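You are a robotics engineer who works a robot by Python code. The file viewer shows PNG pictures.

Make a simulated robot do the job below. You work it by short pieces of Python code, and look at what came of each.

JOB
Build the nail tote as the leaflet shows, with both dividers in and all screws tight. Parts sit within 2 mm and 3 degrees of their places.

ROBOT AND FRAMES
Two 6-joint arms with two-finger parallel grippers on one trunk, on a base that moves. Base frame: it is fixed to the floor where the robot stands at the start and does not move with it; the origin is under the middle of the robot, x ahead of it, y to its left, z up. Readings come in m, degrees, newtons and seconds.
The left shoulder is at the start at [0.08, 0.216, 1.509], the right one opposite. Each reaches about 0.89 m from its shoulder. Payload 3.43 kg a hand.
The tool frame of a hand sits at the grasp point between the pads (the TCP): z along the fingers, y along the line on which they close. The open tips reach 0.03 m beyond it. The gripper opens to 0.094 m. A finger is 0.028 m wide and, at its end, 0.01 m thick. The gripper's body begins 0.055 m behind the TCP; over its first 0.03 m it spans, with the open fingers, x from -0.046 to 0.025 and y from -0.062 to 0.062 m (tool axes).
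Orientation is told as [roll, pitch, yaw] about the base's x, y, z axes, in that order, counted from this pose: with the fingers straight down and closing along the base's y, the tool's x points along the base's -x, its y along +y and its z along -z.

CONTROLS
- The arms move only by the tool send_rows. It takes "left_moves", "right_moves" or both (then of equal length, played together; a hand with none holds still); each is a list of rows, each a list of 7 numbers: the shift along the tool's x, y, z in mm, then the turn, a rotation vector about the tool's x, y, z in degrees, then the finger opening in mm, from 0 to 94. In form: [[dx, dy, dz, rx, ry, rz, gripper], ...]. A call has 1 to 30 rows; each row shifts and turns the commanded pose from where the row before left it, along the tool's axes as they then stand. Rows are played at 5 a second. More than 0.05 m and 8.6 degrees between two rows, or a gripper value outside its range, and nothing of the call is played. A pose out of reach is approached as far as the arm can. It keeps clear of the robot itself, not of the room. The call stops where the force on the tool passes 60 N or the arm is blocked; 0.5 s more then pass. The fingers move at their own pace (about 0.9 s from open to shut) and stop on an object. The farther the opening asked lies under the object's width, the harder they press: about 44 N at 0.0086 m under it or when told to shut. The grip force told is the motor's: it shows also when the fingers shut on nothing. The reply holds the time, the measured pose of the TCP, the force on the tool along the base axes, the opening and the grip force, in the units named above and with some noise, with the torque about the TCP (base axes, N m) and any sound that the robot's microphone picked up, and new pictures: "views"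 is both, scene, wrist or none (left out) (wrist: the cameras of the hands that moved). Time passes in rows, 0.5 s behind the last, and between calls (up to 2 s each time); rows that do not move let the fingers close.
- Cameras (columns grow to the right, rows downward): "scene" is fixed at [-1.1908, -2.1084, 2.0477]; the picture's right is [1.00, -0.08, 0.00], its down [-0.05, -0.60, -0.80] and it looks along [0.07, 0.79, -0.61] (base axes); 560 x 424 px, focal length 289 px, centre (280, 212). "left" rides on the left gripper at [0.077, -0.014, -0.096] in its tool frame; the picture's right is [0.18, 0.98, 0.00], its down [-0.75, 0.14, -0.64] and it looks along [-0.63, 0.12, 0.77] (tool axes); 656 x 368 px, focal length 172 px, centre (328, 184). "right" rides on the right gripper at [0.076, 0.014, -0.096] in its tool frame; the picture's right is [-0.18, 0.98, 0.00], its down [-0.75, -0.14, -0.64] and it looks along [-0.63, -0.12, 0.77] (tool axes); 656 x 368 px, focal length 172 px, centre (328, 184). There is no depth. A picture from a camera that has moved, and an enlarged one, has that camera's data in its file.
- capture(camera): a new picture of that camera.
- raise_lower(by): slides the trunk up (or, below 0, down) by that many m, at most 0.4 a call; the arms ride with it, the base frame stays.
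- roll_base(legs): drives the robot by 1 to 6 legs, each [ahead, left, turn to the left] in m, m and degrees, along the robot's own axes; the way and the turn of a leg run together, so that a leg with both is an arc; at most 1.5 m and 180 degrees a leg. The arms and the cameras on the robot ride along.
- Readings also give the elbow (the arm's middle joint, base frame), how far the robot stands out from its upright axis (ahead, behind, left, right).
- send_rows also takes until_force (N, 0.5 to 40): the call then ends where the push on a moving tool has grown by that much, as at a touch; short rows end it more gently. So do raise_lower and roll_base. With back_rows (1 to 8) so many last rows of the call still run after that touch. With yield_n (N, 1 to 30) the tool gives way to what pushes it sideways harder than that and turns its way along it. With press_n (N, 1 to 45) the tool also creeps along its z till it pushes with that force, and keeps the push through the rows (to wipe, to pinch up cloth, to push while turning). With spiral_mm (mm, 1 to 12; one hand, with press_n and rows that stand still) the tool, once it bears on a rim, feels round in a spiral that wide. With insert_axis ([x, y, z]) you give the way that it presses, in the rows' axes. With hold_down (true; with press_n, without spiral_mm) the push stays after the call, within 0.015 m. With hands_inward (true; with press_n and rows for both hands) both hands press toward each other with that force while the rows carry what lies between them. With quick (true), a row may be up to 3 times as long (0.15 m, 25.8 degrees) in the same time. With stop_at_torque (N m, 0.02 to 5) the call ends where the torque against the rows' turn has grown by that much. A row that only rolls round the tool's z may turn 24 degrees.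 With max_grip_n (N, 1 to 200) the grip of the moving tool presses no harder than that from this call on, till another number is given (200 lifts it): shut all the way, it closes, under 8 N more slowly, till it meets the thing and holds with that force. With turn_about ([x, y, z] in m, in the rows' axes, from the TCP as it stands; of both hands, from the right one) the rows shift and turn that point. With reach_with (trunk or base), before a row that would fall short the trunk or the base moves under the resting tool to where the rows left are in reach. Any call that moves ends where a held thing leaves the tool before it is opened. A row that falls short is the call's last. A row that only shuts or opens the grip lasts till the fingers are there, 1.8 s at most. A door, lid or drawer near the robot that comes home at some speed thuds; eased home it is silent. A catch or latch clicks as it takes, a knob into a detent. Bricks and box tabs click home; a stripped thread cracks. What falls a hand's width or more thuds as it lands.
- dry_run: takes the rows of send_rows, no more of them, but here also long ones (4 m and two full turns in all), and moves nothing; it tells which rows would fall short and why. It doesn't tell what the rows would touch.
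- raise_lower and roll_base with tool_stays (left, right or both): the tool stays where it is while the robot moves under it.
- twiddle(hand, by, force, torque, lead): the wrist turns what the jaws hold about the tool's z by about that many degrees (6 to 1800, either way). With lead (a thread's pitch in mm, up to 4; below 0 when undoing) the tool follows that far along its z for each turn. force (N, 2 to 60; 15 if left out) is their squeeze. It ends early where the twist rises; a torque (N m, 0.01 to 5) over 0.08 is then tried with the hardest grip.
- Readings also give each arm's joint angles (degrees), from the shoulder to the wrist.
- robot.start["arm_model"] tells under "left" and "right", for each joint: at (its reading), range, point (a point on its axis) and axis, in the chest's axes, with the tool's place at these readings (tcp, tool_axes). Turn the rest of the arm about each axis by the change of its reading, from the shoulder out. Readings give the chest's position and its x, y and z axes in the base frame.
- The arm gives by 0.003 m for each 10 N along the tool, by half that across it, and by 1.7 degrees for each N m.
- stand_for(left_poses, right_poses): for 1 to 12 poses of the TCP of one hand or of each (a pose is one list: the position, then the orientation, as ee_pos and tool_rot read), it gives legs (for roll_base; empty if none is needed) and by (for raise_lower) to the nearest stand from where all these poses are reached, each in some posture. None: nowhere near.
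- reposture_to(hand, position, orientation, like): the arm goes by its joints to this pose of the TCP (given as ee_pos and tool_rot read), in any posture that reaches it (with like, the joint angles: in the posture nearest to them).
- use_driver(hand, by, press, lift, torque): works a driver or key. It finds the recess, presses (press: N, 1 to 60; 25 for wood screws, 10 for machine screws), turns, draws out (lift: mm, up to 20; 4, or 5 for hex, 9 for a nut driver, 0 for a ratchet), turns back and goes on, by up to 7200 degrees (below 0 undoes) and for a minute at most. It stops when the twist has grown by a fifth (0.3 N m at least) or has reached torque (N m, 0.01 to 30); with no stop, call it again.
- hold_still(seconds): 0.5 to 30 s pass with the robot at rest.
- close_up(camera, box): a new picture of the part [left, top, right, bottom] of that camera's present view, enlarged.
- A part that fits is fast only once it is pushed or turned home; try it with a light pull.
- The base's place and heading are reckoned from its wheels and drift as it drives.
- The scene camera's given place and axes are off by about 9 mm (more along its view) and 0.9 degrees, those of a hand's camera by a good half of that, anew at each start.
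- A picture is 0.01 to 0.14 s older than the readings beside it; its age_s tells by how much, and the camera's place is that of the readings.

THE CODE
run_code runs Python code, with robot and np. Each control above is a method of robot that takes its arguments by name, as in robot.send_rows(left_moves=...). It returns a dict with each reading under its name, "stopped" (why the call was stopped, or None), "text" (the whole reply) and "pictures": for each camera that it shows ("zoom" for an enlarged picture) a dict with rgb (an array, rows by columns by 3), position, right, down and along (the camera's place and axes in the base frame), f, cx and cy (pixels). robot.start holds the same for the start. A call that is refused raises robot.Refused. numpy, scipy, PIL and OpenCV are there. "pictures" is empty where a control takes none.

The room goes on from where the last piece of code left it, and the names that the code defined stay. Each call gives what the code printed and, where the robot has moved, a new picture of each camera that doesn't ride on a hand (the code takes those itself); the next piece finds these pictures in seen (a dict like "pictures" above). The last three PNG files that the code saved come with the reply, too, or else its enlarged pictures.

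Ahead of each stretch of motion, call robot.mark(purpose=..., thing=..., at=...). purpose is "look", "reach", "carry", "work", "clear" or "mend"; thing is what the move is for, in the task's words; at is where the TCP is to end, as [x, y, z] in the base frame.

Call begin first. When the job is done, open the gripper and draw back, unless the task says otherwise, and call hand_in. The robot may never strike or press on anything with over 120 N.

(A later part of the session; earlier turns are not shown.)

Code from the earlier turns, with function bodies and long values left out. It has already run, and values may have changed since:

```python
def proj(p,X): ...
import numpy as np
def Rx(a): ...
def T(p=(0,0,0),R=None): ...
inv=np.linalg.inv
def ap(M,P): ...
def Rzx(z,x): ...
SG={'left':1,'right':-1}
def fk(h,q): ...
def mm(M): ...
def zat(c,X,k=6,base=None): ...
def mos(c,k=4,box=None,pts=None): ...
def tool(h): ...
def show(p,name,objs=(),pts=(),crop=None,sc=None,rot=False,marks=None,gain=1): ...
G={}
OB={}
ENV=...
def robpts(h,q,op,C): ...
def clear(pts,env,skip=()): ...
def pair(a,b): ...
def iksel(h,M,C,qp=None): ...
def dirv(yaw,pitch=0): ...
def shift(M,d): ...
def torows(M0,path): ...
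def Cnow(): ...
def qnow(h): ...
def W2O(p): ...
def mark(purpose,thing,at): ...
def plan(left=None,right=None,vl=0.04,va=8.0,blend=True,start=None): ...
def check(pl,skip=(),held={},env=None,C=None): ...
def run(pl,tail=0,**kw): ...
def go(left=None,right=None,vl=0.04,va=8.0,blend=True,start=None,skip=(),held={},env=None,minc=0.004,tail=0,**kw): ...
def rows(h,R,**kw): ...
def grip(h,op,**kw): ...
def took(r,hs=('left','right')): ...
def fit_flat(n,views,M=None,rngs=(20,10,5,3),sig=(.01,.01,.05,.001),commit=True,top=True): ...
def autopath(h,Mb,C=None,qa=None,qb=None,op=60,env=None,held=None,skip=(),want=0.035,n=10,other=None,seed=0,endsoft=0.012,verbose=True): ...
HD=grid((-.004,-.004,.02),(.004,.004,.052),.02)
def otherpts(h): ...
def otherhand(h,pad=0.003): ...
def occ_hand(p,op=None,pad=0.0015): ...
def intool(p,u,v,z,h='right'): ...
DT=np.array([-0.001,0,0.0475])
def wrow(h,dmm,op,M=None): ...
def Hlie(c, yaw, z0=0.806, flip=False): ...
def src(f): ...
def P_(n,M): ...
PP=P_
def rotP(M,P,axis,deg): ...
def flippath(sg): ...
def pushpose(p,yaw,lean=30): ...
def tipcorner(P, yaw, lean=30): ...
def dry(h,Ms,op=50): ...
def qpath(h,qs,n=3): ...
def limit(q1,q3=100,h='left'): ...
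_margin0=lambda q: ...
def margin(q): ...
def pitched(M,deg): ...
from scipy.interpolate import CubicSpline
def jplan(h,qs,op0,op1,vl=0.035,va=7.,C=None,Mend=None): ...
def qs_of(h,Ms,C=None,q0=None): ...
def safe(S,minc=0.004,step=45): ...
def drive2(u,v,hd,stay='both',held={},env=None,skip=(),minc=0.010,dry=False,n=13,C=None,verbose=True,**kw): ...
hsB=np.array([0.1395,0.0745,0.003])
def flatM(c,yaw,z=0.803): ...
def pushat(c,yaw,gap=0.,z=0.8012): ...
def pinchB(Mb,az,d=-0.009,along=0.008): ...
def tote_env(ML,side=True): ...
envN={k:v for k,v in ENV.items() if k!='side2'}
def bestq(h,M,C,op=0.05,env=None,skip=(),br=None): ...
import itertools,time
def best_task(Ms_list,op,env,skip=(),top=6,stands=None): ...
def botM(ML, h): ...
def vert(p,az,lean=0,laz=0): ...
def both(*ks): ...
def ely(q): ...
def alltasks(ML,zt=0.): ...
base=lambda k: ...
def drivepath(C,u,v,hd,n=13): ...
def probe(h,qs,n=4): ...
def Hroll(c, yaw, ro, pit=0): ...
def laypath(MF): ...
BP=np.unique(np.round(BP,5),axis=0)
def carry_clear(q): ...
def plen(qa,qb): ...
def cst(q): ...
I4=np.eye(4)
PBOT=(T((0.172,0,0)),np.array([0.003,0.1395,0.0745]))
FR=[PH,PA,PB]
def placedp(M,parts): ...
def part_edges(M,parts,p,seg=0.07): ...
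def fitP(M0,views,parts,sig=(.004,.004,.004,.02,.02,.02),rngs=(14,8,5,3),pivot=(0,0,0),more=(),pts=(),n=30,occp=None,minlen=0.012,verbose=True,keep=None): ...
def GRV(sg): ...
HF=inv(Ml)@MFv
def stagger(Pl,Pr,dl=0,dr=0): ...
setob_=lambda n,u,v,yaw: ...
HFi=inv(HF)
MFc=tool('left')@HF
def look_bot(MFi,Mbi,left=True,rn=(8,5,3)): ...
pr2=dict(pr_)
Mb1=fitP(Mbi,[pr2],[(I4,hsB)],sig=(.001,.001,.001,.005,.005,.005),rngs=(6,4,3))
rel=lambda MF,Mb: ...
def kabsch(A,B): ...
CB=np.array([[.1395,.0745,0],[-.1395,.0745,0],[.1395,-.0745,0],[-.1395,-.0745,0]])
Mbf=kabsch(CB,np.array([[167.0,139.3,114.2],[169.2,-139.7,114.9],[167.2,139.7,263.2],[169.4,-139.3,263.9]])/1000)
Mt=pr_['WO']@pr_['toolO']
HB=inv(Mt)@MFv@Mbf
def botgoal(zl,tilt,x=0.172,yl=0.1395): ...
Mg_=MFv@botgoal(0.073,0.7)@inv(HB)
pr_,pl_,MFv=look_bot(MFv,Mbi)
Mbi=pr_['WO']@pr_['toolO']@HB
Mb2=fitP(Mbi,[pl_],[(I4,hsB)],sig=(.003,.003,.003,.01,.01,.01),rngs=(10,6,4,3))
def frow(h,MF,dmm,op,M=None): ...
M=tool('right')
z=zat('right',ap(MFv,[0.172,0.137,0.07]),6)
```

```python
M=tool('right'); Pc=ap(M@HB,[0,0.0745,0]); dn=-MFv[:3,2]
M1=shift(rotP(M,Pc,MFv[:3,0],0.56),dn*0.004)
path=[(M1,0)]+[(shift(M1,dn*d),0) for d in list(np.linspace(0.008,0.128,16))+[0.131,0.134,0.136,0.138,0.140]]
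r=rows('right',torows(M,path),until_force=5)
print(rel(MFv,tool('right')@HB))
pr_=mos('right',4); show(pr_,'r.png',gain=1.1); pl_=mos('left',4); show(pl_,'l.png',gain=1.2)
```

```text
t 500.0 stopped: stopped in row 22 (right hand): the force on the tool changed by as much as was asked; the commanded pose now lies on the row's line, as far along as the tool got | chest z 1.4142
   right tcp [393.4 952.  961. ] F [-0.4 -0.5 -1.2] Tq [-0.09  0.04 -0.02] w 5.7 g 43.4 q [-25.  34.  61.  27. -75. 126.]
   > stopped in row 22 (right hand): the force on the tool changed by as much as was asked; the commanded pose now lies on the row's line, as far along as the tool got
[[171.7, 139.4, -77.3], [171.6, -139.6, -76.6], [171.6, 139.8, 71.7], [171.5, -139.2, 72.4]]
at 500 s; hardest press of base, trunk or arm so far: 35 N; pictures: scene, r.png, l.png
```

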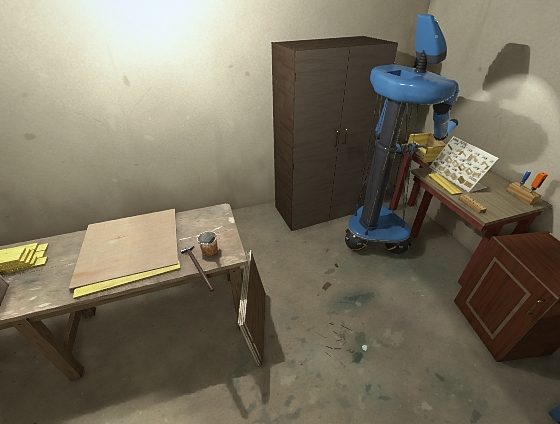

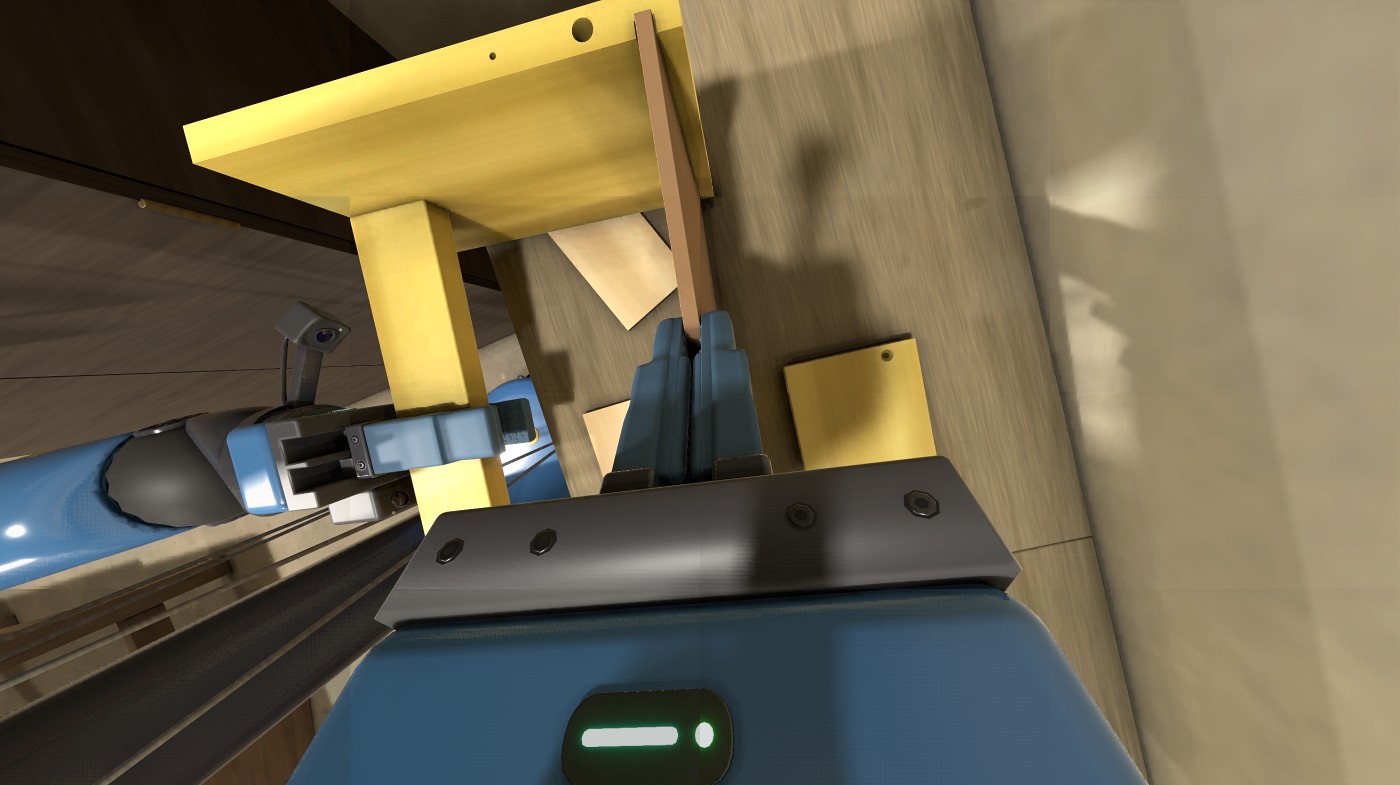

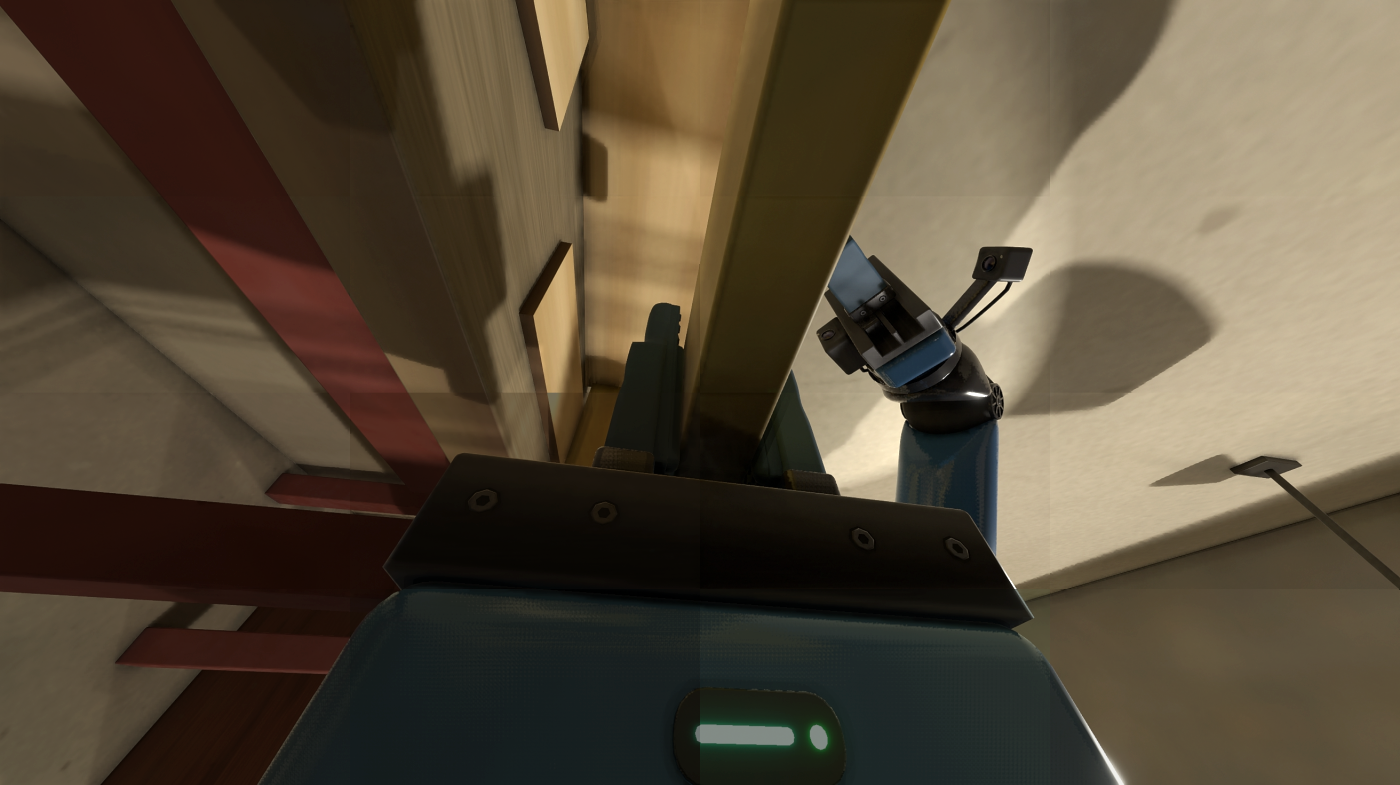

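```python
MFl=pl_['WO']@pl_['toolO']@HF
z=zat('left',ap(MFl,[0.17,-0.135,-0.073]),6); 
P=[ap(MFl,p) for p in([0.1685,-0.135,-0.07],[0.169,-0.1395,-0.0745],[0.169,-0.135,-0.0745],[0.169,-0.12,-0.0745],[0.169,-0.12,-0.077],[0.169,-0.10,-0.0745],[0.169,-0.10,-0.077],[0.14,-0.135,-0.07])]
u,v=proj(z,P[0]); show(z,'l.png',pts=P,crop=(u-110,v-110,u+110,v+70),sc=5,gain=2)
pr_['occ']=occ_hand(pr_)+[(tool('right')@HB,hsB+0.0012)]+otherhand('left')
MFv=fitP(MFv,[pr_],FR,sig=(.003,.003,.003,.01,.01,.01),rngs=(8,5,3),more=GRV(1)); PP('MFv',MFv); PP('MFl',MFl); print(rel(MFv,pr_['WO']@pr_['toolO']@HB))
```

```text
fit n 419 median px 0.37 inliers 0.78
  delta [-0.3   0.96 -0.73 -0.12 -0.31 -0.03] sd [0.03 0.03 0.03 0.02 0.02 0.01] 
MFv p [221.7 966.  876. ] x [ 0.99  -0.139  0.008] y [ 0.139  0.99  -0.002] z [-0.007  0.003  1.   ]
MFl p [221.3 967.  876. ] x [ 0.99  -0.139  0.009] y [0.139 0.99  0.002] z [-0.009 -0.     1.   ]
[[171.5, 138.7, -77.2], [171.5, -140.3, -77.0], [172.2, 138.8, 71.8], [172.2, -140.2, 72.0]]
at 500 s; hardest press of base, trunk or arm so far: 35 N; pictures: l.png
```

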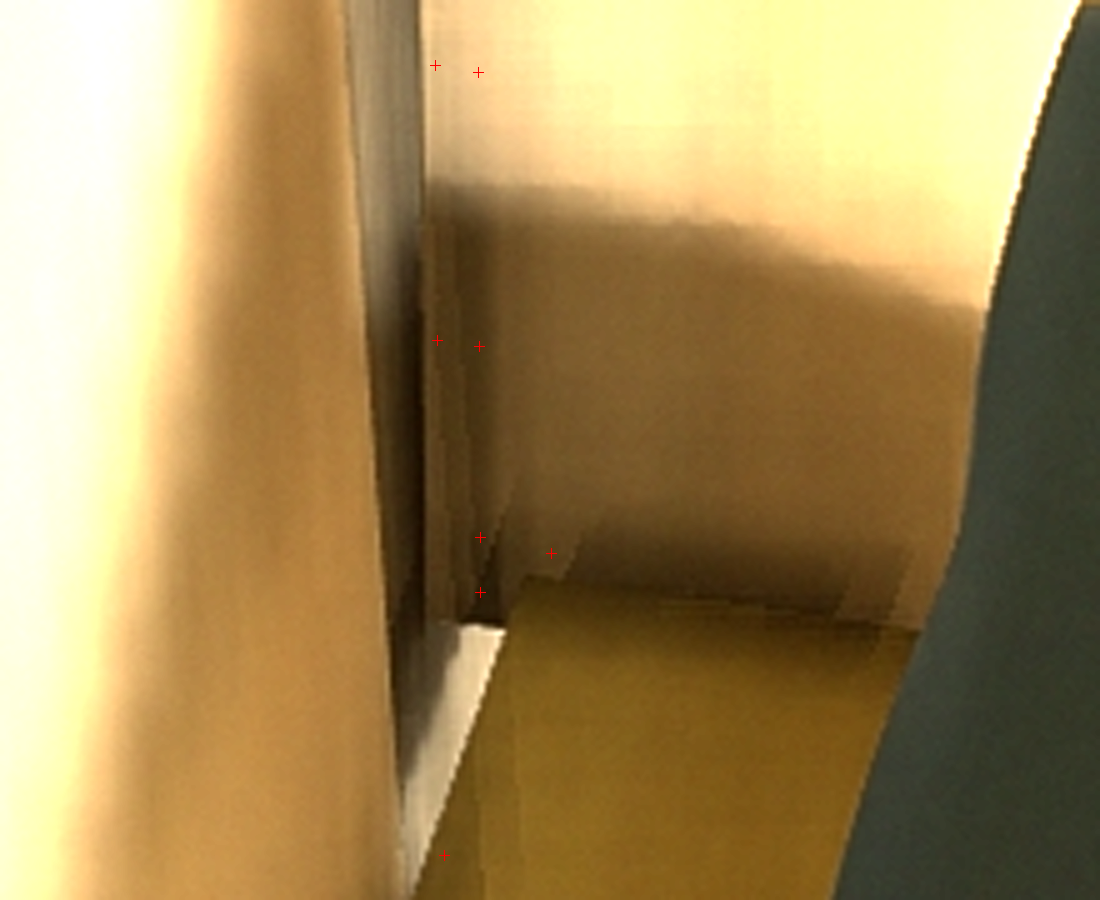

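```python
def envT(MF,parts,leftq=True):
    e={k:v for k,v in ENV.items()}
    for i,(a,h) in enumerate(parts): e['t%d'%i]=(MF@a,h)
    return e
MF=tool('left')@HF
envD=envT(MF,FR+[PBOT]); C=Cnow()
RK=OB['rack'][0]
def dowelgrip(lx,ly,az,up=0): return vert(ap(RK,[lx,ly,0.0295+0.020+up]),az)
Md=dowelgrip(0.015,0.075,100,0.022)
M=tool('right'); Mu=shift(M@T((0,0,-0.012)),[0,0,0.022]); qa=iksel('right',Mu,C,qnow('right')); qb=bestq('right',Md,C,0.018,envD,br=-1); print(qb)
wp=autopath('right',Md,qa=qa,qb=qb[0],op=18,env=envD,n=12,want=0.04,other=otherpts('left'))
pl=plan(right=[(Mu,18)]+wp,vl=0.045,va=8); S=check(pl,env=envD)
for q,(M_,op) in zip(S['right']['qs'],pl[1]['right']): print(np.round(q),np.round(M_[:3,3],3),clear(robpts('right',q,0.018,C),envD))
print(robot.dry_run(right_moves=torows(pl[0]['right'],pl[1]['right'])[:30])['text'])
```

```text
(array([  63.9663,   -0.1243,  103.9994,    0.0253, -103.8678,   20.9307]), 11.132238925486519, (0.007, ('fing', 'rack')))
autopath cost 1.386 [  3.   0.  36. -19.  -5. -15.   3.  -1.  -6.  -1.  -5.  -5.] ends 0.010 0.007
right 26 rows; margin 11.1 (25, array([  64.,   -0.,  104.,    0., -104.,   21.])) max step 6 ext 0.612 clear (0.0001, ('fing', 't3'), 0) end q [  64.   -0.  104.    0. -104.   21.]
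   arms apart (0.1277, ('fing', 'fing'), 0)
[-25.  34.  66.  27. -79. 127.] [0.394 0.945 0.979] (0.0029, ('fing', 't3'))
[-22.  33.  71.  24. -83. 125.] [0.406 0.914 0.996] (0.0102, ('fing', 't3'))
[-19.  31.  75.  21. -85. 120.] [0.423 0.873 1.   ] (0.0272, ('fing', 't3'))
[-16.  30.  78.  19. -87. 114.] [0.438 0.832 1.005] (0.0401, ('fore', 'leaf'))
[-12.  29.  81.  16. -89. 109.] [0.449 0.789 1.011] (0.0436, ('fore', 'leaf'))
[ -9.  28.  85.  14. -90. 103.] [0.457 0.746 1.018] (0.0478, ('fore', 'leaf'))
[ -5.  27.  88.  11. -92.  98.] [0.463 0.702 1.026] (0.0511, ('body', 'leaf'))
[ -2.  26.  92.   8. -93.  93.] [0.464 0.659 1.036] (0.0505, ('body', 'leaf'))
[  1.  25.  96.   6. -95.  88.] [0.463 0.616 1.047] (0.0495, ('body', 'leaf'))
[  5.  23. 100.   4. -96.  83.] [0.458 0.574 1.06 ] (0.0482, ('body', 'leaf'))
[  8.  22. 104.   1. -97.  78.] [0.449 0.533 1.075] (0.0417, ('body', 'leaf'))
[ 12.  21. 109.  -1. -97.  73.] [0.437 0.493 1.091] (0.039, ('body', 'leaf'))
[ 15.  20. 113.  -3. -98.  68.] [0.421 0.455 1.108] (0.0425, ('body', 'leaf'))
[ 19.  18. 118.  -5. -98.  64.] [0.402 0.419 1.125] (0.0538, ('body', 'leaf'))
[ 23.  17. 122.  -6. -97.  60.] [0.379 0.383 1.139] (0.0543, ('fing', 'leaf'))
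[ 27.  15. 126.  -7. -96.  55.] [0.352 0.349 1.147] (0.0441, ('fing', 'leaf'))
[ 32.  13. 127.  -7. -96.  51.] [0.324 0.317 1.144] (0.0336, ('fing', 'leaf'))
[ 37.  11. 127.  -6. -97.  46.] [0.295 0.289 1.126] (0.0404, ('fing', 'leaf'))
[ 41.   9. 126.  -6. -97.  43.] [0.267 0.268 1.099] (0.0552, ('fing', 'leaf'))
[ 45.   7. 123.  -5. -98.  39.] [0.24  0.253 1.068] (0.0712, ('fing', 'leaf'))
[ 48.   6. 121.  -4. -99.  36.] [0.212 0.242 1.034] (0.0758, ('body', 'leaf'))
[  52.    4.  117.   -3. -100.   32.] [0.184 0.238 1.001] (0.0824, ('body', 'leaf'))
[  55.    3.  114.   -2. -101.   29.] [0.155 0.237 0.967] (0.0881, ('body', 'leaf'))
[  59.    2.  110.   -1. -102.   26.] [0.125 0.243 0.935] (0.052, ('fing', 'rack'))
[  62.    0.  106.   -0. -103.   23.] [0.095 0.252 0.903] (0.0219, ('fing', 'rack'))
[  64.   -0.  104.    0. -104.   21.] [0.08  0.257 0.887] (0.007, ('fing', 'rack'))
every row is in reach
at 500 s; hardest press of base, trunk or arm so far: 35 N; pictures: scene
```

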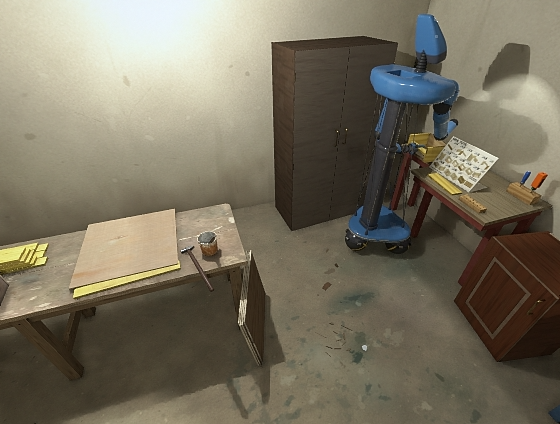

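```python
def vpath(h,qa,qb,vias,C=None,op=18,env=None,held=None,skip=(),want=0.035,n=14,other=None,its=350,endsoft=0.25,seed=0,mg=3,verbose=True,wrot=0.15):
    C=Cnow() if C is None else C; env=env or ENV; ts=np.linspace(0,1,n+1); K=len(vias)
    def Q(V): return CubicSpline(np.linspace(0,1,K+2),np.vstack([qa,V,qb]),bc_type='natural')(ts)
    def cl(q):
        pts=robpts(h,q,op/1000,C)
        if held is not None: pts['held']=(ap(C@fk(h,q)[3],held),0.)
        c=clear(pts,env,skip)[0]
        if other is not None:
            sub={k:(P[::max(1,len(P)//10)],r+(0.01 if r==0 else 0)) for k,(P,r) in pts.items() if k!='upper'}; c=min(c,pair(sub,other)[0])
        return c
    ca,cb=cl(qa),cl(qb); pa,pb=fk(h,qa)[3][:3,3],fk(h,qb)[3][:3,3]
    def cost(V,bound=1e9):
        qs=Q(V); Ms=[fk(h,q)[3] for q in qs]; P=np.array([M[:3,3] for M in Ms]); d=np.linalg.norm(np.diff(P,axis=0),axis=1)
        a=np.array([np.arccos(np.clip((np.sum(A[:3,:3]*B[:3,:3])-1)/2,-1,1)) for A,B in zip(Ms,Ms[1:])])
        c=d.sum()+wrot*a.sum()+3*np.sum((d-d.mean())**2)+sum(0.08*max(0,mg-margin(q))+0.03*max(0,22-q[2]) for q in qs[1:-1])
        for q,p in list(zip(qs,P))[1:-1]:
            if c>bound: return c
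            w=min(want,ca+endsoft*np.linalg.norm(p-pa),cb+endsoft*np.linalg.norm(p-pb)); c+=40*max(0,w-cl(q))
        return c
    rng=np.random.default_rng(seed); V=np.array(vias,float); best=cost(V); s=7.
    for it in range(its):
        d=rng.normal(size=V.shape)*s*(rng.random(V.shape)<0.3); c=cost(V+d,best)
        if c<best: best=c; V=V+d
        if it%(its//7)==its//7-1: s*=0.72
    if verbose: print('vpath cost %.3f'%best,'ends %.3f %.3f'%(ca,cb))
    return best,Q(V)
def qlean(h,p,az,lean,C=None,qp=None):
    C=Cnow() if C is None else C; S=ap(C,[0.0797,0.2156*SG[h],0]); la=np.degrees(np.arctan2(p[1]-S[1],p[0]-S[0]))
    return iksel(h,vert(p,az,lean,la),C,qnow(h) if qp is None else qp)
t0=time.time(); ol={k:v for k,v in otherpts('left').items() if k in('fing','body','cam','wrist')}
res=[]
for vs in([((0.34,0.80,1.08),85,25),((0.20,0.55,1.07),92,35)],[((0.27,0.82,1.02),85,25),((0.12,0.55,0.97),92,30)]):
    V=[qlean('right',np.array(p),az,l) for p,az,l in vs]; res.append(vpath('right',qa,qb[0],V,env=envD,other=ol))
    print(np.round([ap(C,fk('right',q)[3][:3,3]) for q in res[-1][1][::2]],2).tolist())
print(time.time()-t0)
```

```text
vpath cost 0.939 ends 0.010 0.007
[[0.39, 0.95, 0.99], [0.31, 0.91, 1.01], [0.24, 0.84, 1.01], [0.18, 0.75, 1.0], [0.15, 0.65, 0.98], [0.14, 0.55, 0.94], [0.14, 0.42, 0.91], [0.08, 0.26, 0.89]]
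vpath cost 1.000 ends 0.010 0.007
[[0.39, 0.95, 0.99], [0.31, 0.91, 1.01], [0.23, 0.84, 1.02], [0.17, 0.75, 1.0], [0.13, 0.65, 0.98], [0.12, 0.55, 0.95], [0.14, 0.43, 0.92], [0.08, 0.26, 0.89]]
4.1543426513671875
at 500 s; hardest press of base, trunk or arm so far: 35 N; pictures: none, as the robot has not moved
```

```python
ENV['side1']=OB['side1']; envD=envT(MF,FR+[PBOT])
qs=res[0][1]
pj=jplan('right',qs,18,18,vl=0.045,va=8)
M=tool('right'); P=[(M,18),(shift(M@T((0,0,-0.005)),[0,0,0.008]),18),(Mu,18)]+pj[1]['right']
Ml=tool('left'); MFt=Hroll((MF[0,3],MF[1,3],MF[2,3]+0.0017),np.degrees(np.arctan2(MF[1,0],MF[0,0])),0,0.55)
pl=stagger([(Ml,0),(Ml,0),(MFt@HFi,0)],P); S=check(pl,env=envD,skip=('t0',))
print([ (i,clear(robpts('right',q,0.018,C),envD)) for i,q in enumerate(S['right']['qs'])][2::2])
t=robot.dry_run(right_moves=torows(M,P)[:30])['text']; print(len(P),t)
```

```text
left 23 rows; margin 17.6 (0, array([ -4., -20.,  81., -17.,  31., -75.])) max step 2 ext 0.566 clear (0.0577, ('body', 'b2'), 0) end q [ -4. -20.  82. -18.  29. -74.]
right 23 rows; margin 3.3 (12, array([  -7.,  -15.,  134.,   10., -112.,  103.])) max step 12 ext 0.622 clear (0.0049, ('fing', 't3'), 0) end q [  64.   -0.  104.    0. -104.   21.]
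   arms apart (0.0887, ('body', 'fing'), 7)
[(2, (0.0096, ('fing', 't3'))), (4, (0.0384, ('fing', 't3'))), (6, (0.0509, ('body', 'leaf'))), (8, (0.0332, ('body', 'leaf'))), (10, (0.0501, ('fing', 'leaf'))), (12, (0.0633, ('fing', 'leaf'))), (14, (0.0587, ('fing', 'leaf'))), (16, (0.0454, ('fing', 'leaf'))), (18, (0.045, ('fing', 'leaf'))), (20, (0.0246, ('fing', 'rack'))), (22, (0.007, ('fing', 'rack')))]
23 every row is in reach
at 500 s; hardest press of base, trunk or arm so far: 35 N; pictures: scene
```

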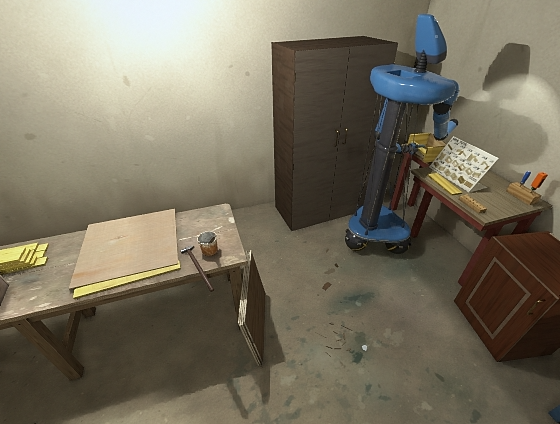

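```python
mark('clear','bottom panel',Mu)
run(({h:pl[0][h] for h in SG},{h:pl[1][h][:3] for h in SG}))
pr_=mos('right',4); MFk=tool('left')@HF; PP('MF',MFk)
mark('reach','dowel',dowelgrip(0.015,0.075,100))
run(({'right':Mu},{'right':pl[1]['right'][3:]}))
show(pr_,'l.png',objs=placedp(MFk,FR))
pr_=mos('right',4); pr_['occ']=occ_hand(pr_); show(pr_,'r.png',objs=['rack','side1'],pts=[ap(RK,[0.015,0.075,0.0295])])
```

```text
t 501.6 stopped: None | chest z 1.4143
   left tcp [235.7 964.4 877.8] F [ 1.3 -1.9 -3. ] Tq [-0.05 -0.1  -0.05] w 22.0 g 43.5 q [ -4. -20.  82. -18.  29. -74.]
   right tcp [390.3 944.2 992.7] F [0.7 0.1 0.4] Tq [-0.    0.04  0.03] w 17.7 g 0.1 q [-25.  34.  69.  26. -81. 129.]
MF p [221.6 967.7 878.3] x [ 0.99  -0.141 -0.007] y [ 0.141  0.99  -0.001] z [ 0.007 -0.     1.   ]
t 506.7 stopped: None | chest z 1.4143
   right tcp [ 80.3 258.8 885.4] F [ 0.1 -0.2 -0.7] Tq [-0.01 -0.02  0.01] w 17.7 g 0.0 q [  64.   -0.  104.    0. -104.   22.]
at 507 s; hardest press of base, trunk or arm so far: 35 N; pictures: scene, l.png, r.png
```

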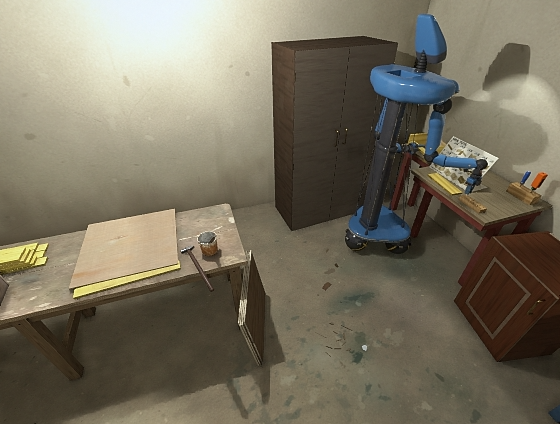

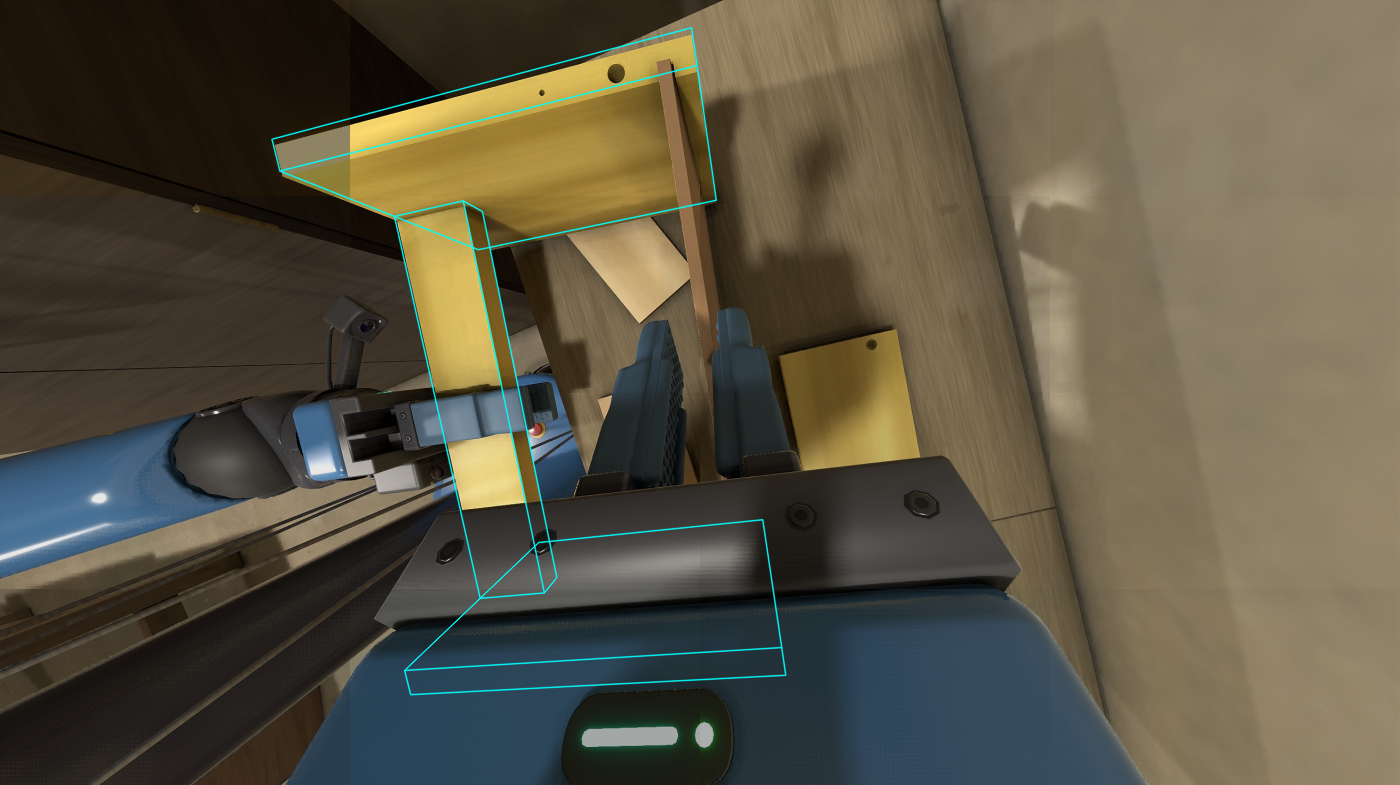

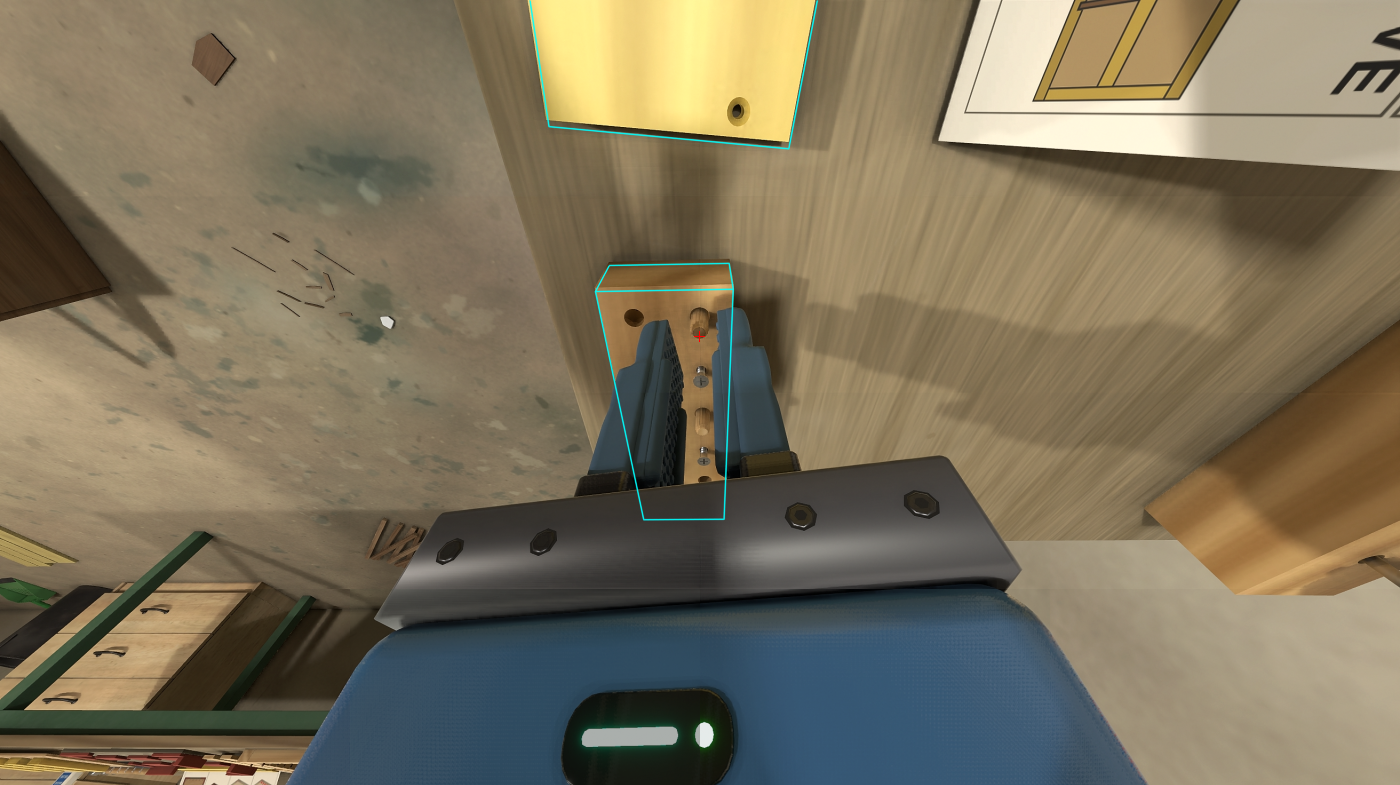

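```python
def pick_dowel(pr,lx,ly,az):
    Mr=fit_flat('rack',[pr],commit=False,top=False,rngs=(10,6,4,3),sig=(.004,.004,.01,.001)); Mt=pr['WO']@pr['toolO']
    top=ap(Mr,[lx,ly,0.0295]); z=zat('right',top,6); u,v=proj(z,top); show(z,'r.png',pts=[top,ap(Mr,[lx,ly,0.0155])],crop=(u-120,v-110,u+120,v+70),sc=4)
    print('top in tool',np.round(ap(inv(Mt),top)*1000,1)); return vert(top+[0,0,0.020],az),Mt
Mg_,Mt=pick_dowel(pr_,0.015,0.075,100)
go(right=[shift(Mg_,[0,0,0.012]),Mg_],vl=0.012,start={'right':Mt},skip=('rack',),blend=False)
z=zat('right',ap(tool('right'),[0,0,0.025]),6); show(z,'l.png',pts=[ap(tool('right'),[0,0,0.020])],sc=1.5)
```

```text
fit n 47 median px 0.06 inliers 1.00
rack [ 65.63 183.94 815.68   0.     0.     0.33] moved [0.73 2.13 0.42 0.15] sd [0.12 0.07 0.08 0.17]
top in tool [ 0.2 -0.  40.2]
right 3 rows; margin 12.3 (0, array([  64.,   -0.,  103.,    0., -103.,   21.])) max step 2 ext 0.492 clear (0.0352, ('fing', 'b1'), 2) end q [  64.   -1.  101.    0. -100.   21.]
   arms apart (0.3152, ('upper', 'upper'), 0)
t 507.6 stopped: None | chest z 1.4143
   right tcp [ 79.3 257.5 866.5] F [-0.5 -0.5 -0.6] Tq [ 0.03 -0.02 -0.01] w 17.7 g 0.0 q [  64.   -0.  100.    0. -100.   21.]
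at 508 s; hardest press of base, trunk or arm so far: 35 N; pictures: scene, r.png, l.png
```

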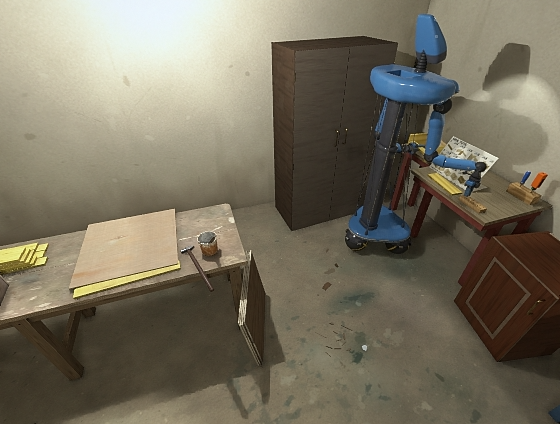

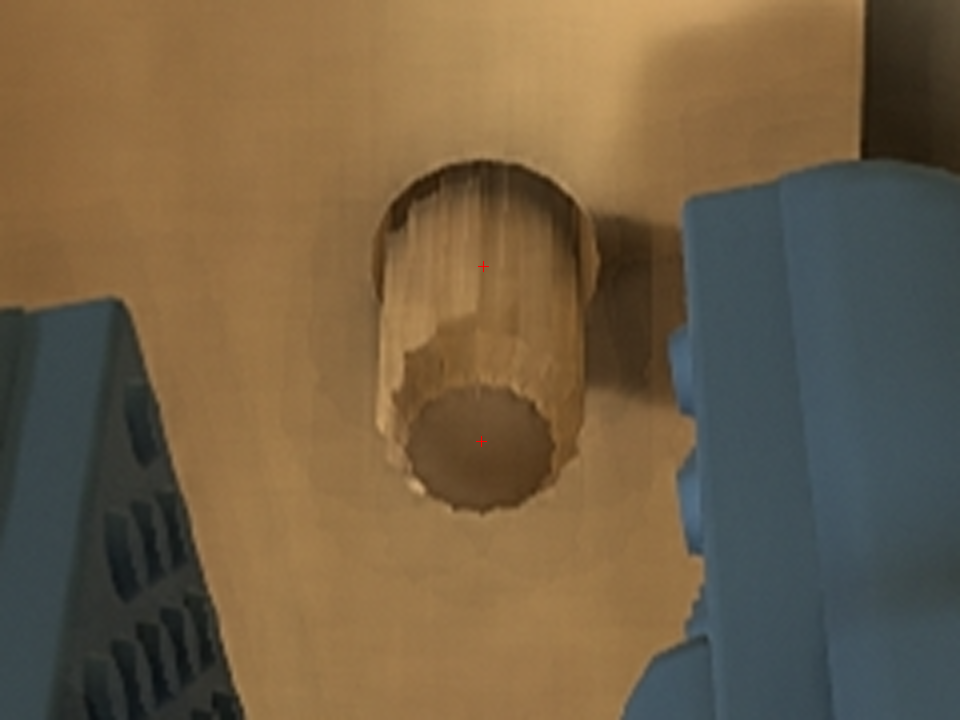

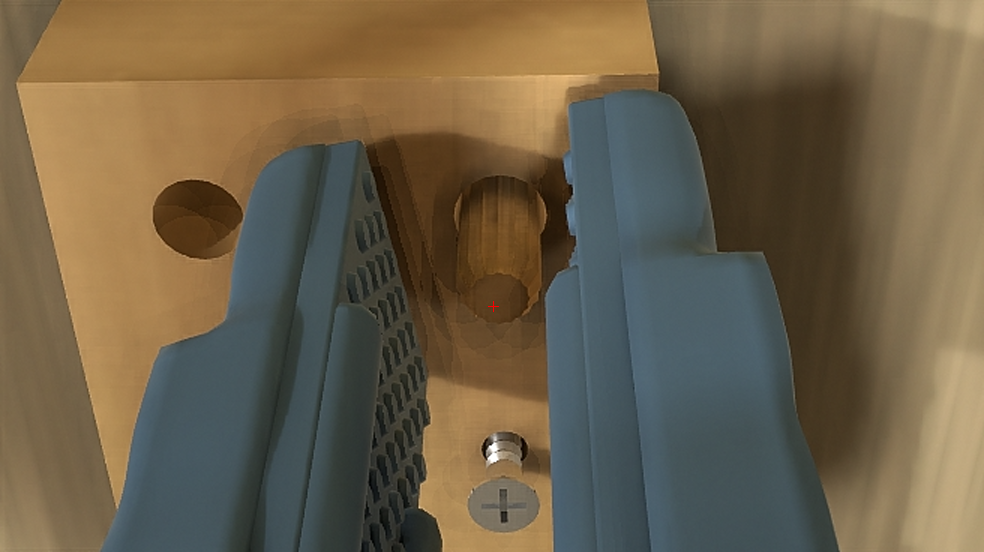

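```python
def holepose(MF,loc,tip,h,az=None,sg=1):
    z=-sg*MF[:3,2]; x=MF[:3,1]*sg if az is None else dirv(az); R=Rzx(z,x); return T(ap(MF,loc)-z*h-R@np.array(tip),R)
MF=tool('left')@HF; envD=envT(MF,FR+[PBOT]); C=Cnow()
Mh=holepose(MF,[0.15,-0.1425,0.07],DT,0.008)
M=tool('right'); Mu=shift(M,[0,0,0.026]); qa=iksel('right',Mu,C,qnow('right')); qb=bestq('right',Mh,C,0.008,envD,br=-1); print(qb)
V=[qs[9],qs[4]]
c,qs2=vpath('right',qa,qb[0],V,env=envD,other=ol,held=HD,op=8)
pj=jplan('right',qs2,0,0,vl=0.045,va=8); P=[(shift(M,[0,0,0.006]),0),(shift(M,[0,0,0.016]),0),(Mu,0)]+pj[1]['right']
pl=({'right':M},{'right':P}); S=check(pl,env=envD,held={'right':HD},skip=('rack',))
print([(clear({**robpts('right',q,0.008,C),'held':(ap(M_,HD),0)},envD)) for q,(M_,_) in zip(S['right']['qs'],P)])
print(robot.dry_run(right_moves=torows(M,P)[:30])['text'])
```

```text
(array([ -23.5546,   29.4544,   83.7155,    0.239 , -113.5301,  126.6399]), 1.4699240109615772, (0.0216, ('fing', 't3')))
vpath cost 0.934 ends -0.009 0.004
right 22 rows; margin 1.5 (21, array([ -24.,   29.,   84.,    0., -114.,  127.])) max step 11 ext 0.557 clear (0.0035, ('held', 't1'), 21) end q [ -24.   29.   84.    0. -114.  127.]
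   arms apart (0.1336, ('fing', 'held'), 18)
[(-0.0221, ('held', 'rack')), (-0.0195, ('held', 'rack')), (-0.0095, ('held', 'rack')), (-0.0047, ('held', 'rack')), (0.033, ('fing', 'rack')), (0.0557, ('held', 'side1')), (0.0479, ('held', 'leaf')), (0.0446, ('held', 'leaf')), (0.0459, ('held', 'leaf')), (0.0516, ('held', 'leaf')), (0.0604, ('held', 'leaf')), (0.07, ('held', 'leaf')), (0.074, ('held', 'leaf')), (0.0647, ('held', 'leaf')), (0.0471, ('held', 'leaf')), (0.0336, ('fing', 'leaf')), (0.0331, ('body', 'leaf')), (0.0325, ('body', 'leaf')), (0.0502, ('held', 't1')), (0.0385, ('held', 't1')), (0.0109, ('held', 't1')), (0.0035, ('held', 't1'))]
every row is in reach
at 508 s; hardest press of base, trunk or arm so far: 35 N; pictures: scene
```

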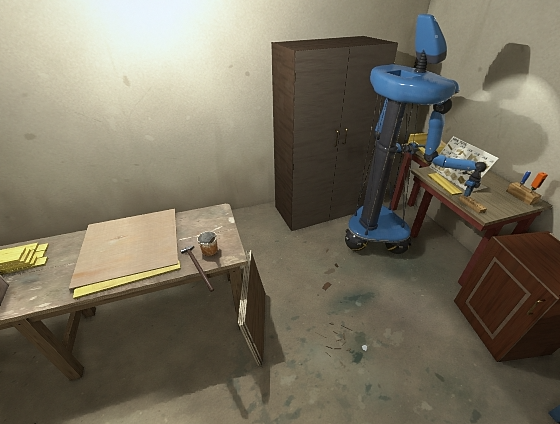

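```python
grip('right',0)
mark('carry','dowel',Mh); run(pl)
pr_=mos('right',4); pr_['occ']=occ_hand(pr_)+otherhand('left'); MF=tool('left')@HF
MFv=fitP(MF,[pr_],FR+[PBOT],sig=(.003,.003,.003,.01,.01,.01),rngs=(14,8,5,3),keep=lambda a,b:not(0.168<a[0]<0.176 and 0.168<b[0]<0.176))
show(pr_,'l.png',objs=placedp(MFv,FR))
hole=ap(MFv,[0.15,-0.1425,0.07]); z=zat('right',hole,6); Mt=z['WO']@z['toolO']; show(z,'r.png',pts=[hole,ap(Mt,DT)],sc=1.5); print('hole in tool',np.round(ap(inv(Mt),hole)*1000,1),'axis',np.round(np.degrees(Mt[:3,:3].T@MFv[:3,2]),2))
```

```text
t 508.4 stopped: None | chest z 1.4143
   right tcp [ 79.5 257.6 866.3] F [-0.4  0.1  0.6] Tq [-0.02 -0.02  0.01] w 6.5 g 43.9 q [  64.   -0.  100.    0. -100.   21.]
t 513.4 stopped: None | chest z 1.4143
   right tcp [ 351.4  805.2 1001.4] F [-0.3 -0.4 -0.1] Tq [-0.02 -0.01 -0.04] w 6.5 g 43.9 q [ -23.   30.   83.    0. -113.  127.]
fit n 321 median px 0.21 inliers 0.87
  delta [-0.38 -1.75 -1.02 -0.01  0.26  0.11] sd [0.04 0.02 0.05 0.01 0.03 0.01] 
hole in tool [-1.  -0.7 55.7] axis [ -0.11   0.12 -57.3 ]
at 513 s; hardest press of base, trunk or arm so far: 35 N; pictures: scene, l.png, r.png
```

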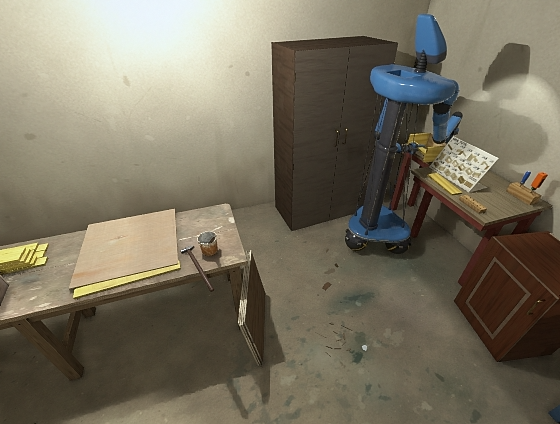

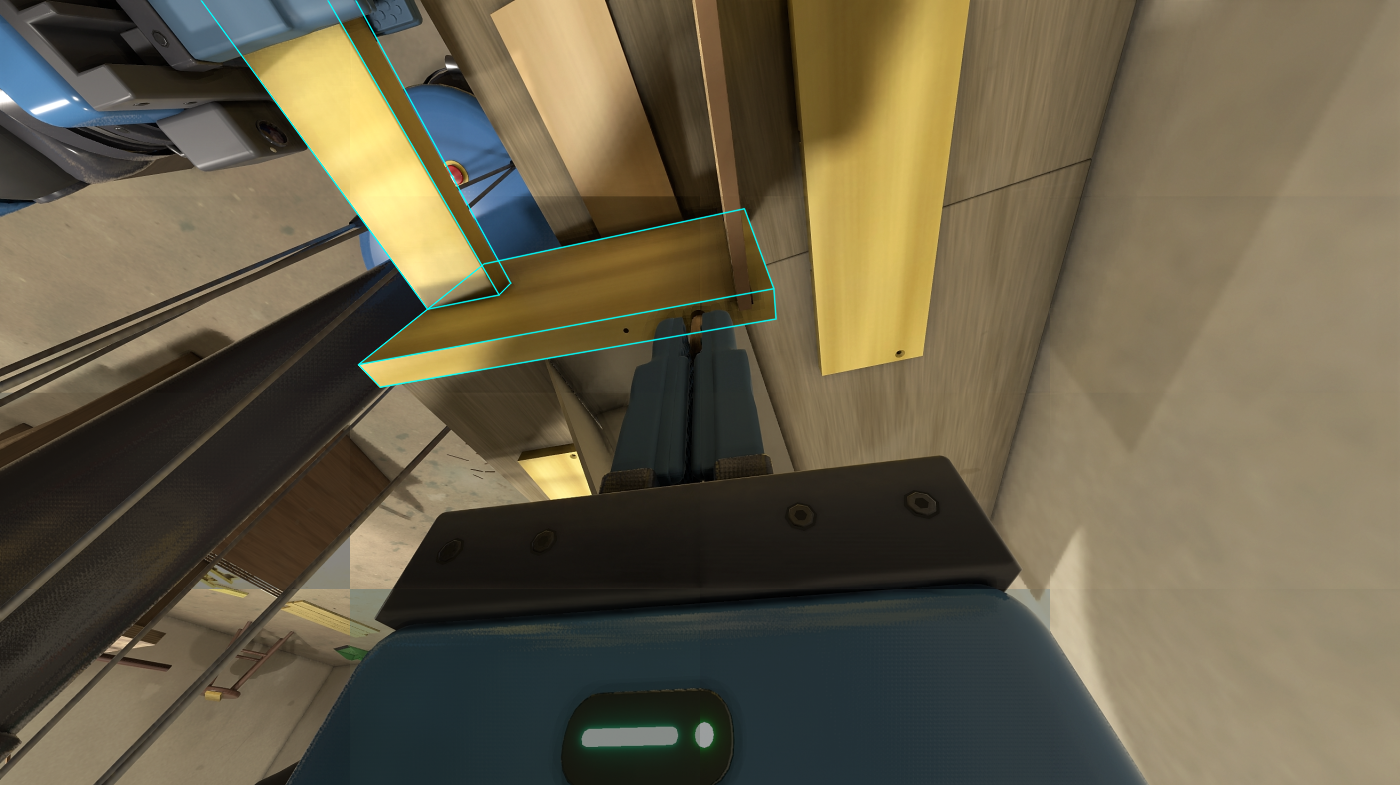

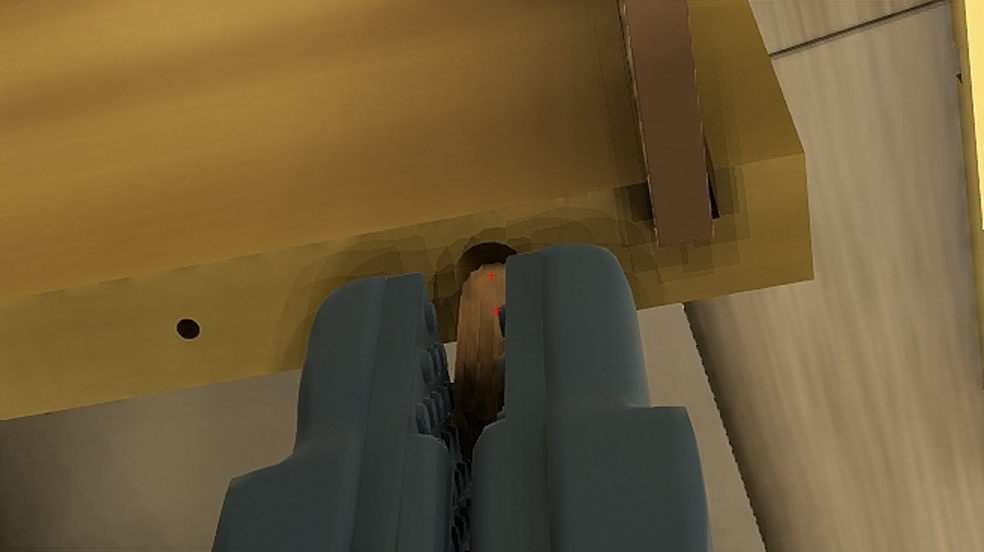

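```python
W=z['rgb'].shape[1]; k=W/984
for zz in(0.048,0.0505): print(np.round(intool(z,490*k,263*k,zz)*1000,1))
print('hole near rim',np.round(intool(z,488*k,242*k,0.0557)*1000,1))
```

```text
[ 4.4  0.3 48. ]
[ 3.1  0.  50.5]
hole near rim [ 3.  -0.2 55.7]
at 513 s; hardest press of base, trunk or arm so far: 35 N; pictures: none, as the robot has not moved
```

```python
mark('work','dowel',shift(Mh,[0,0,-0.022]))
rows('right',[[-1.2,-0.4,3,0,0,0,0]])
z0=tool('right')[2,3]
rows('right',[[0,0,0,0,0,0,0]]*6,press_n=30,spiral_mm=2)
print('moved',(z0-tool('right')[2,3])*1000); took(G['r'],['left']); PP('MF',tool('left')@HF)
z=zat('right',hole,6); show(z,'r.png',sc=1.5)
```

```text
t 514.0 stopped: None | chest z 1.4143
   right tcp [350.8 804.8 998.6] F [-0.1 -0.1 -0.5] Tq [-0.   -0.02  0.02] w 6.5 g 43.9 q [ -23.   29.   83.    0. -113.  127.]
t 521.6 stopped: stopped in row 6 (right hand): it sank and bears again, or is held from two sides; the commanded pose is now the measured one | chest z 1.414
   right tcp [352.2 806.1 975. ] F [-0.7  1.2  1.7] Tq [-0.06 -0.05  0.03] w 6.3 g 43.6 q [ -23.   29.   80.    1. -109.  126.]
   > the right tool went since the first touch: [0.0008, 0.0012, -0.0164]
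   > stopped in row 6 (right hand): it sank and bears again, or is held from two sides; the commanded pose is now the measured one
moved 23.624585679447698
t 521.6 stopped: stopped in row 6 (right hand): it sank and bears again, or is held from two sides; the commanded pose is now the measured one | chest z 1.414
   left tcp [235.  963.7 878. ] F [ 2.   0.8 -1.9] Tq [0.04 0.08 0.05] w 22.0 g 43.9 q [ -4. -20.  82. -18.  29. -74.]
   > the right tool went since the first touch: [0.0008, 0.0012, -0.0164]
   > stopped in row 6 (right hand): it sank and bears again, or is held from two sides; the commanded pose is now the measured one
MF p [220.9 967.  878.5] x [ 0.991 -0.136 -0.007] y [ 0.136  0.991 -0.001] z [ 0.007 -0.     1.   ]
at 522 s; hardest press of base, trunk or arm so far: 35 N; pictures: scene, r.png
```

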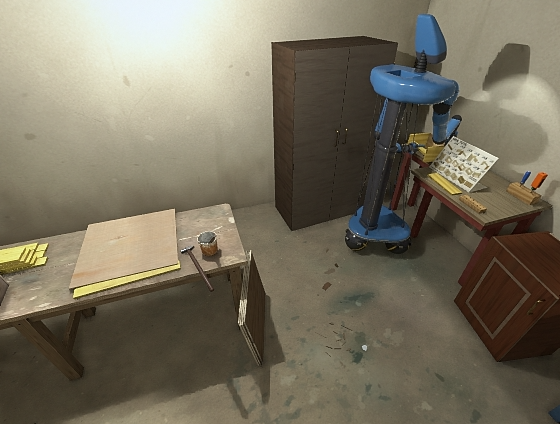

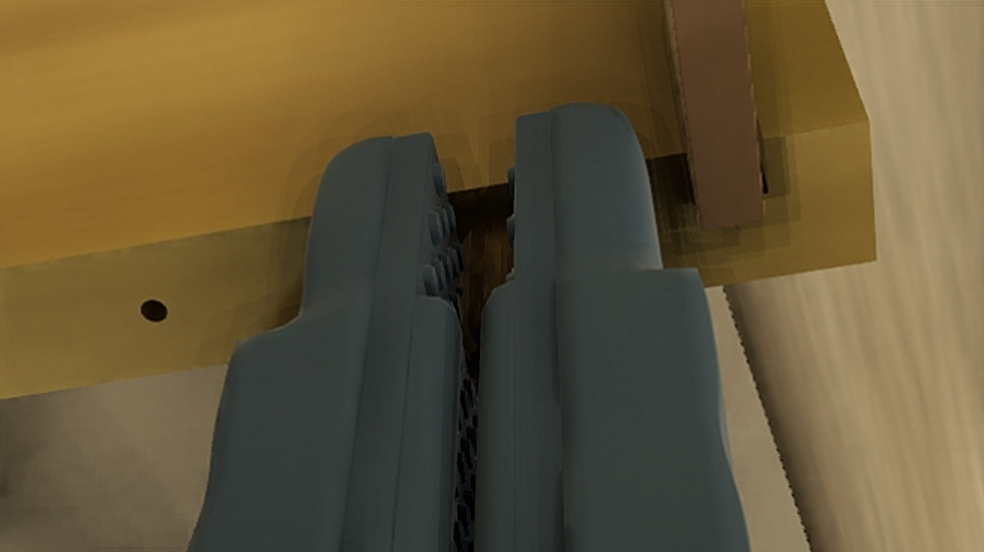

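```python
mark('clear','dowel',shift(tool('right'),[0,0,0.024]))
rows('right',[[0,0,0,0,0,0,15],[0,0,-10,0,0,0,15],[0,0,-13,0,0,0,15]])
pr_=mos('right',4); pr_['occ']=occ_hand(pr_)+otherhand('left'); MF=tool('left')@HF
nb=lambda a,b:not(0.168<a[0]<0.176 and 0.168<b[0]<0.176)
MFv=fitP(MF,[pr_],FR+[PBOT],sig=(.003,.003,.003,.01,.01,.01),rngs=(14,8,5,3),keep=nb)
def dowel_view(MFv,y,name='r.png',sg=1):
    hole=ap(MFv,[0.15,y,0.07*sg]); z=zat('right',hole,6); u,v=proj(z,hole)
    show(z,name,pts=[ap(MFv,[0.15,y,sg*(0.07+h)]) for h in(0,0.01,0.015,0.02)],crop=(u-120,v-70,u+120,v+130),sc=4,gain=1.5); return z
z=dowel_view(MFv,-0.1425)
```

```text
t 523.0 stopped: None | chest z 1.4142
   right tcp [353.  806.4 998.7] F [-0.2  0.5  0.3] Tq [-0.    0.03 -0.02] w 15.2 g 0.0 q [ -23.   30.   82.    1. -113.  126.]
fit n 326 median px 0.21 inliers 0.87
  delta [ 0.48  0.72  0.81 -0.08  0.34  0.07] sd [0.04 0.02 0.04 0.01 0.03 0.01]
at 523 s; hardest press of base, trunk or arm so far: 35 N; pictures: scene, r.png
```

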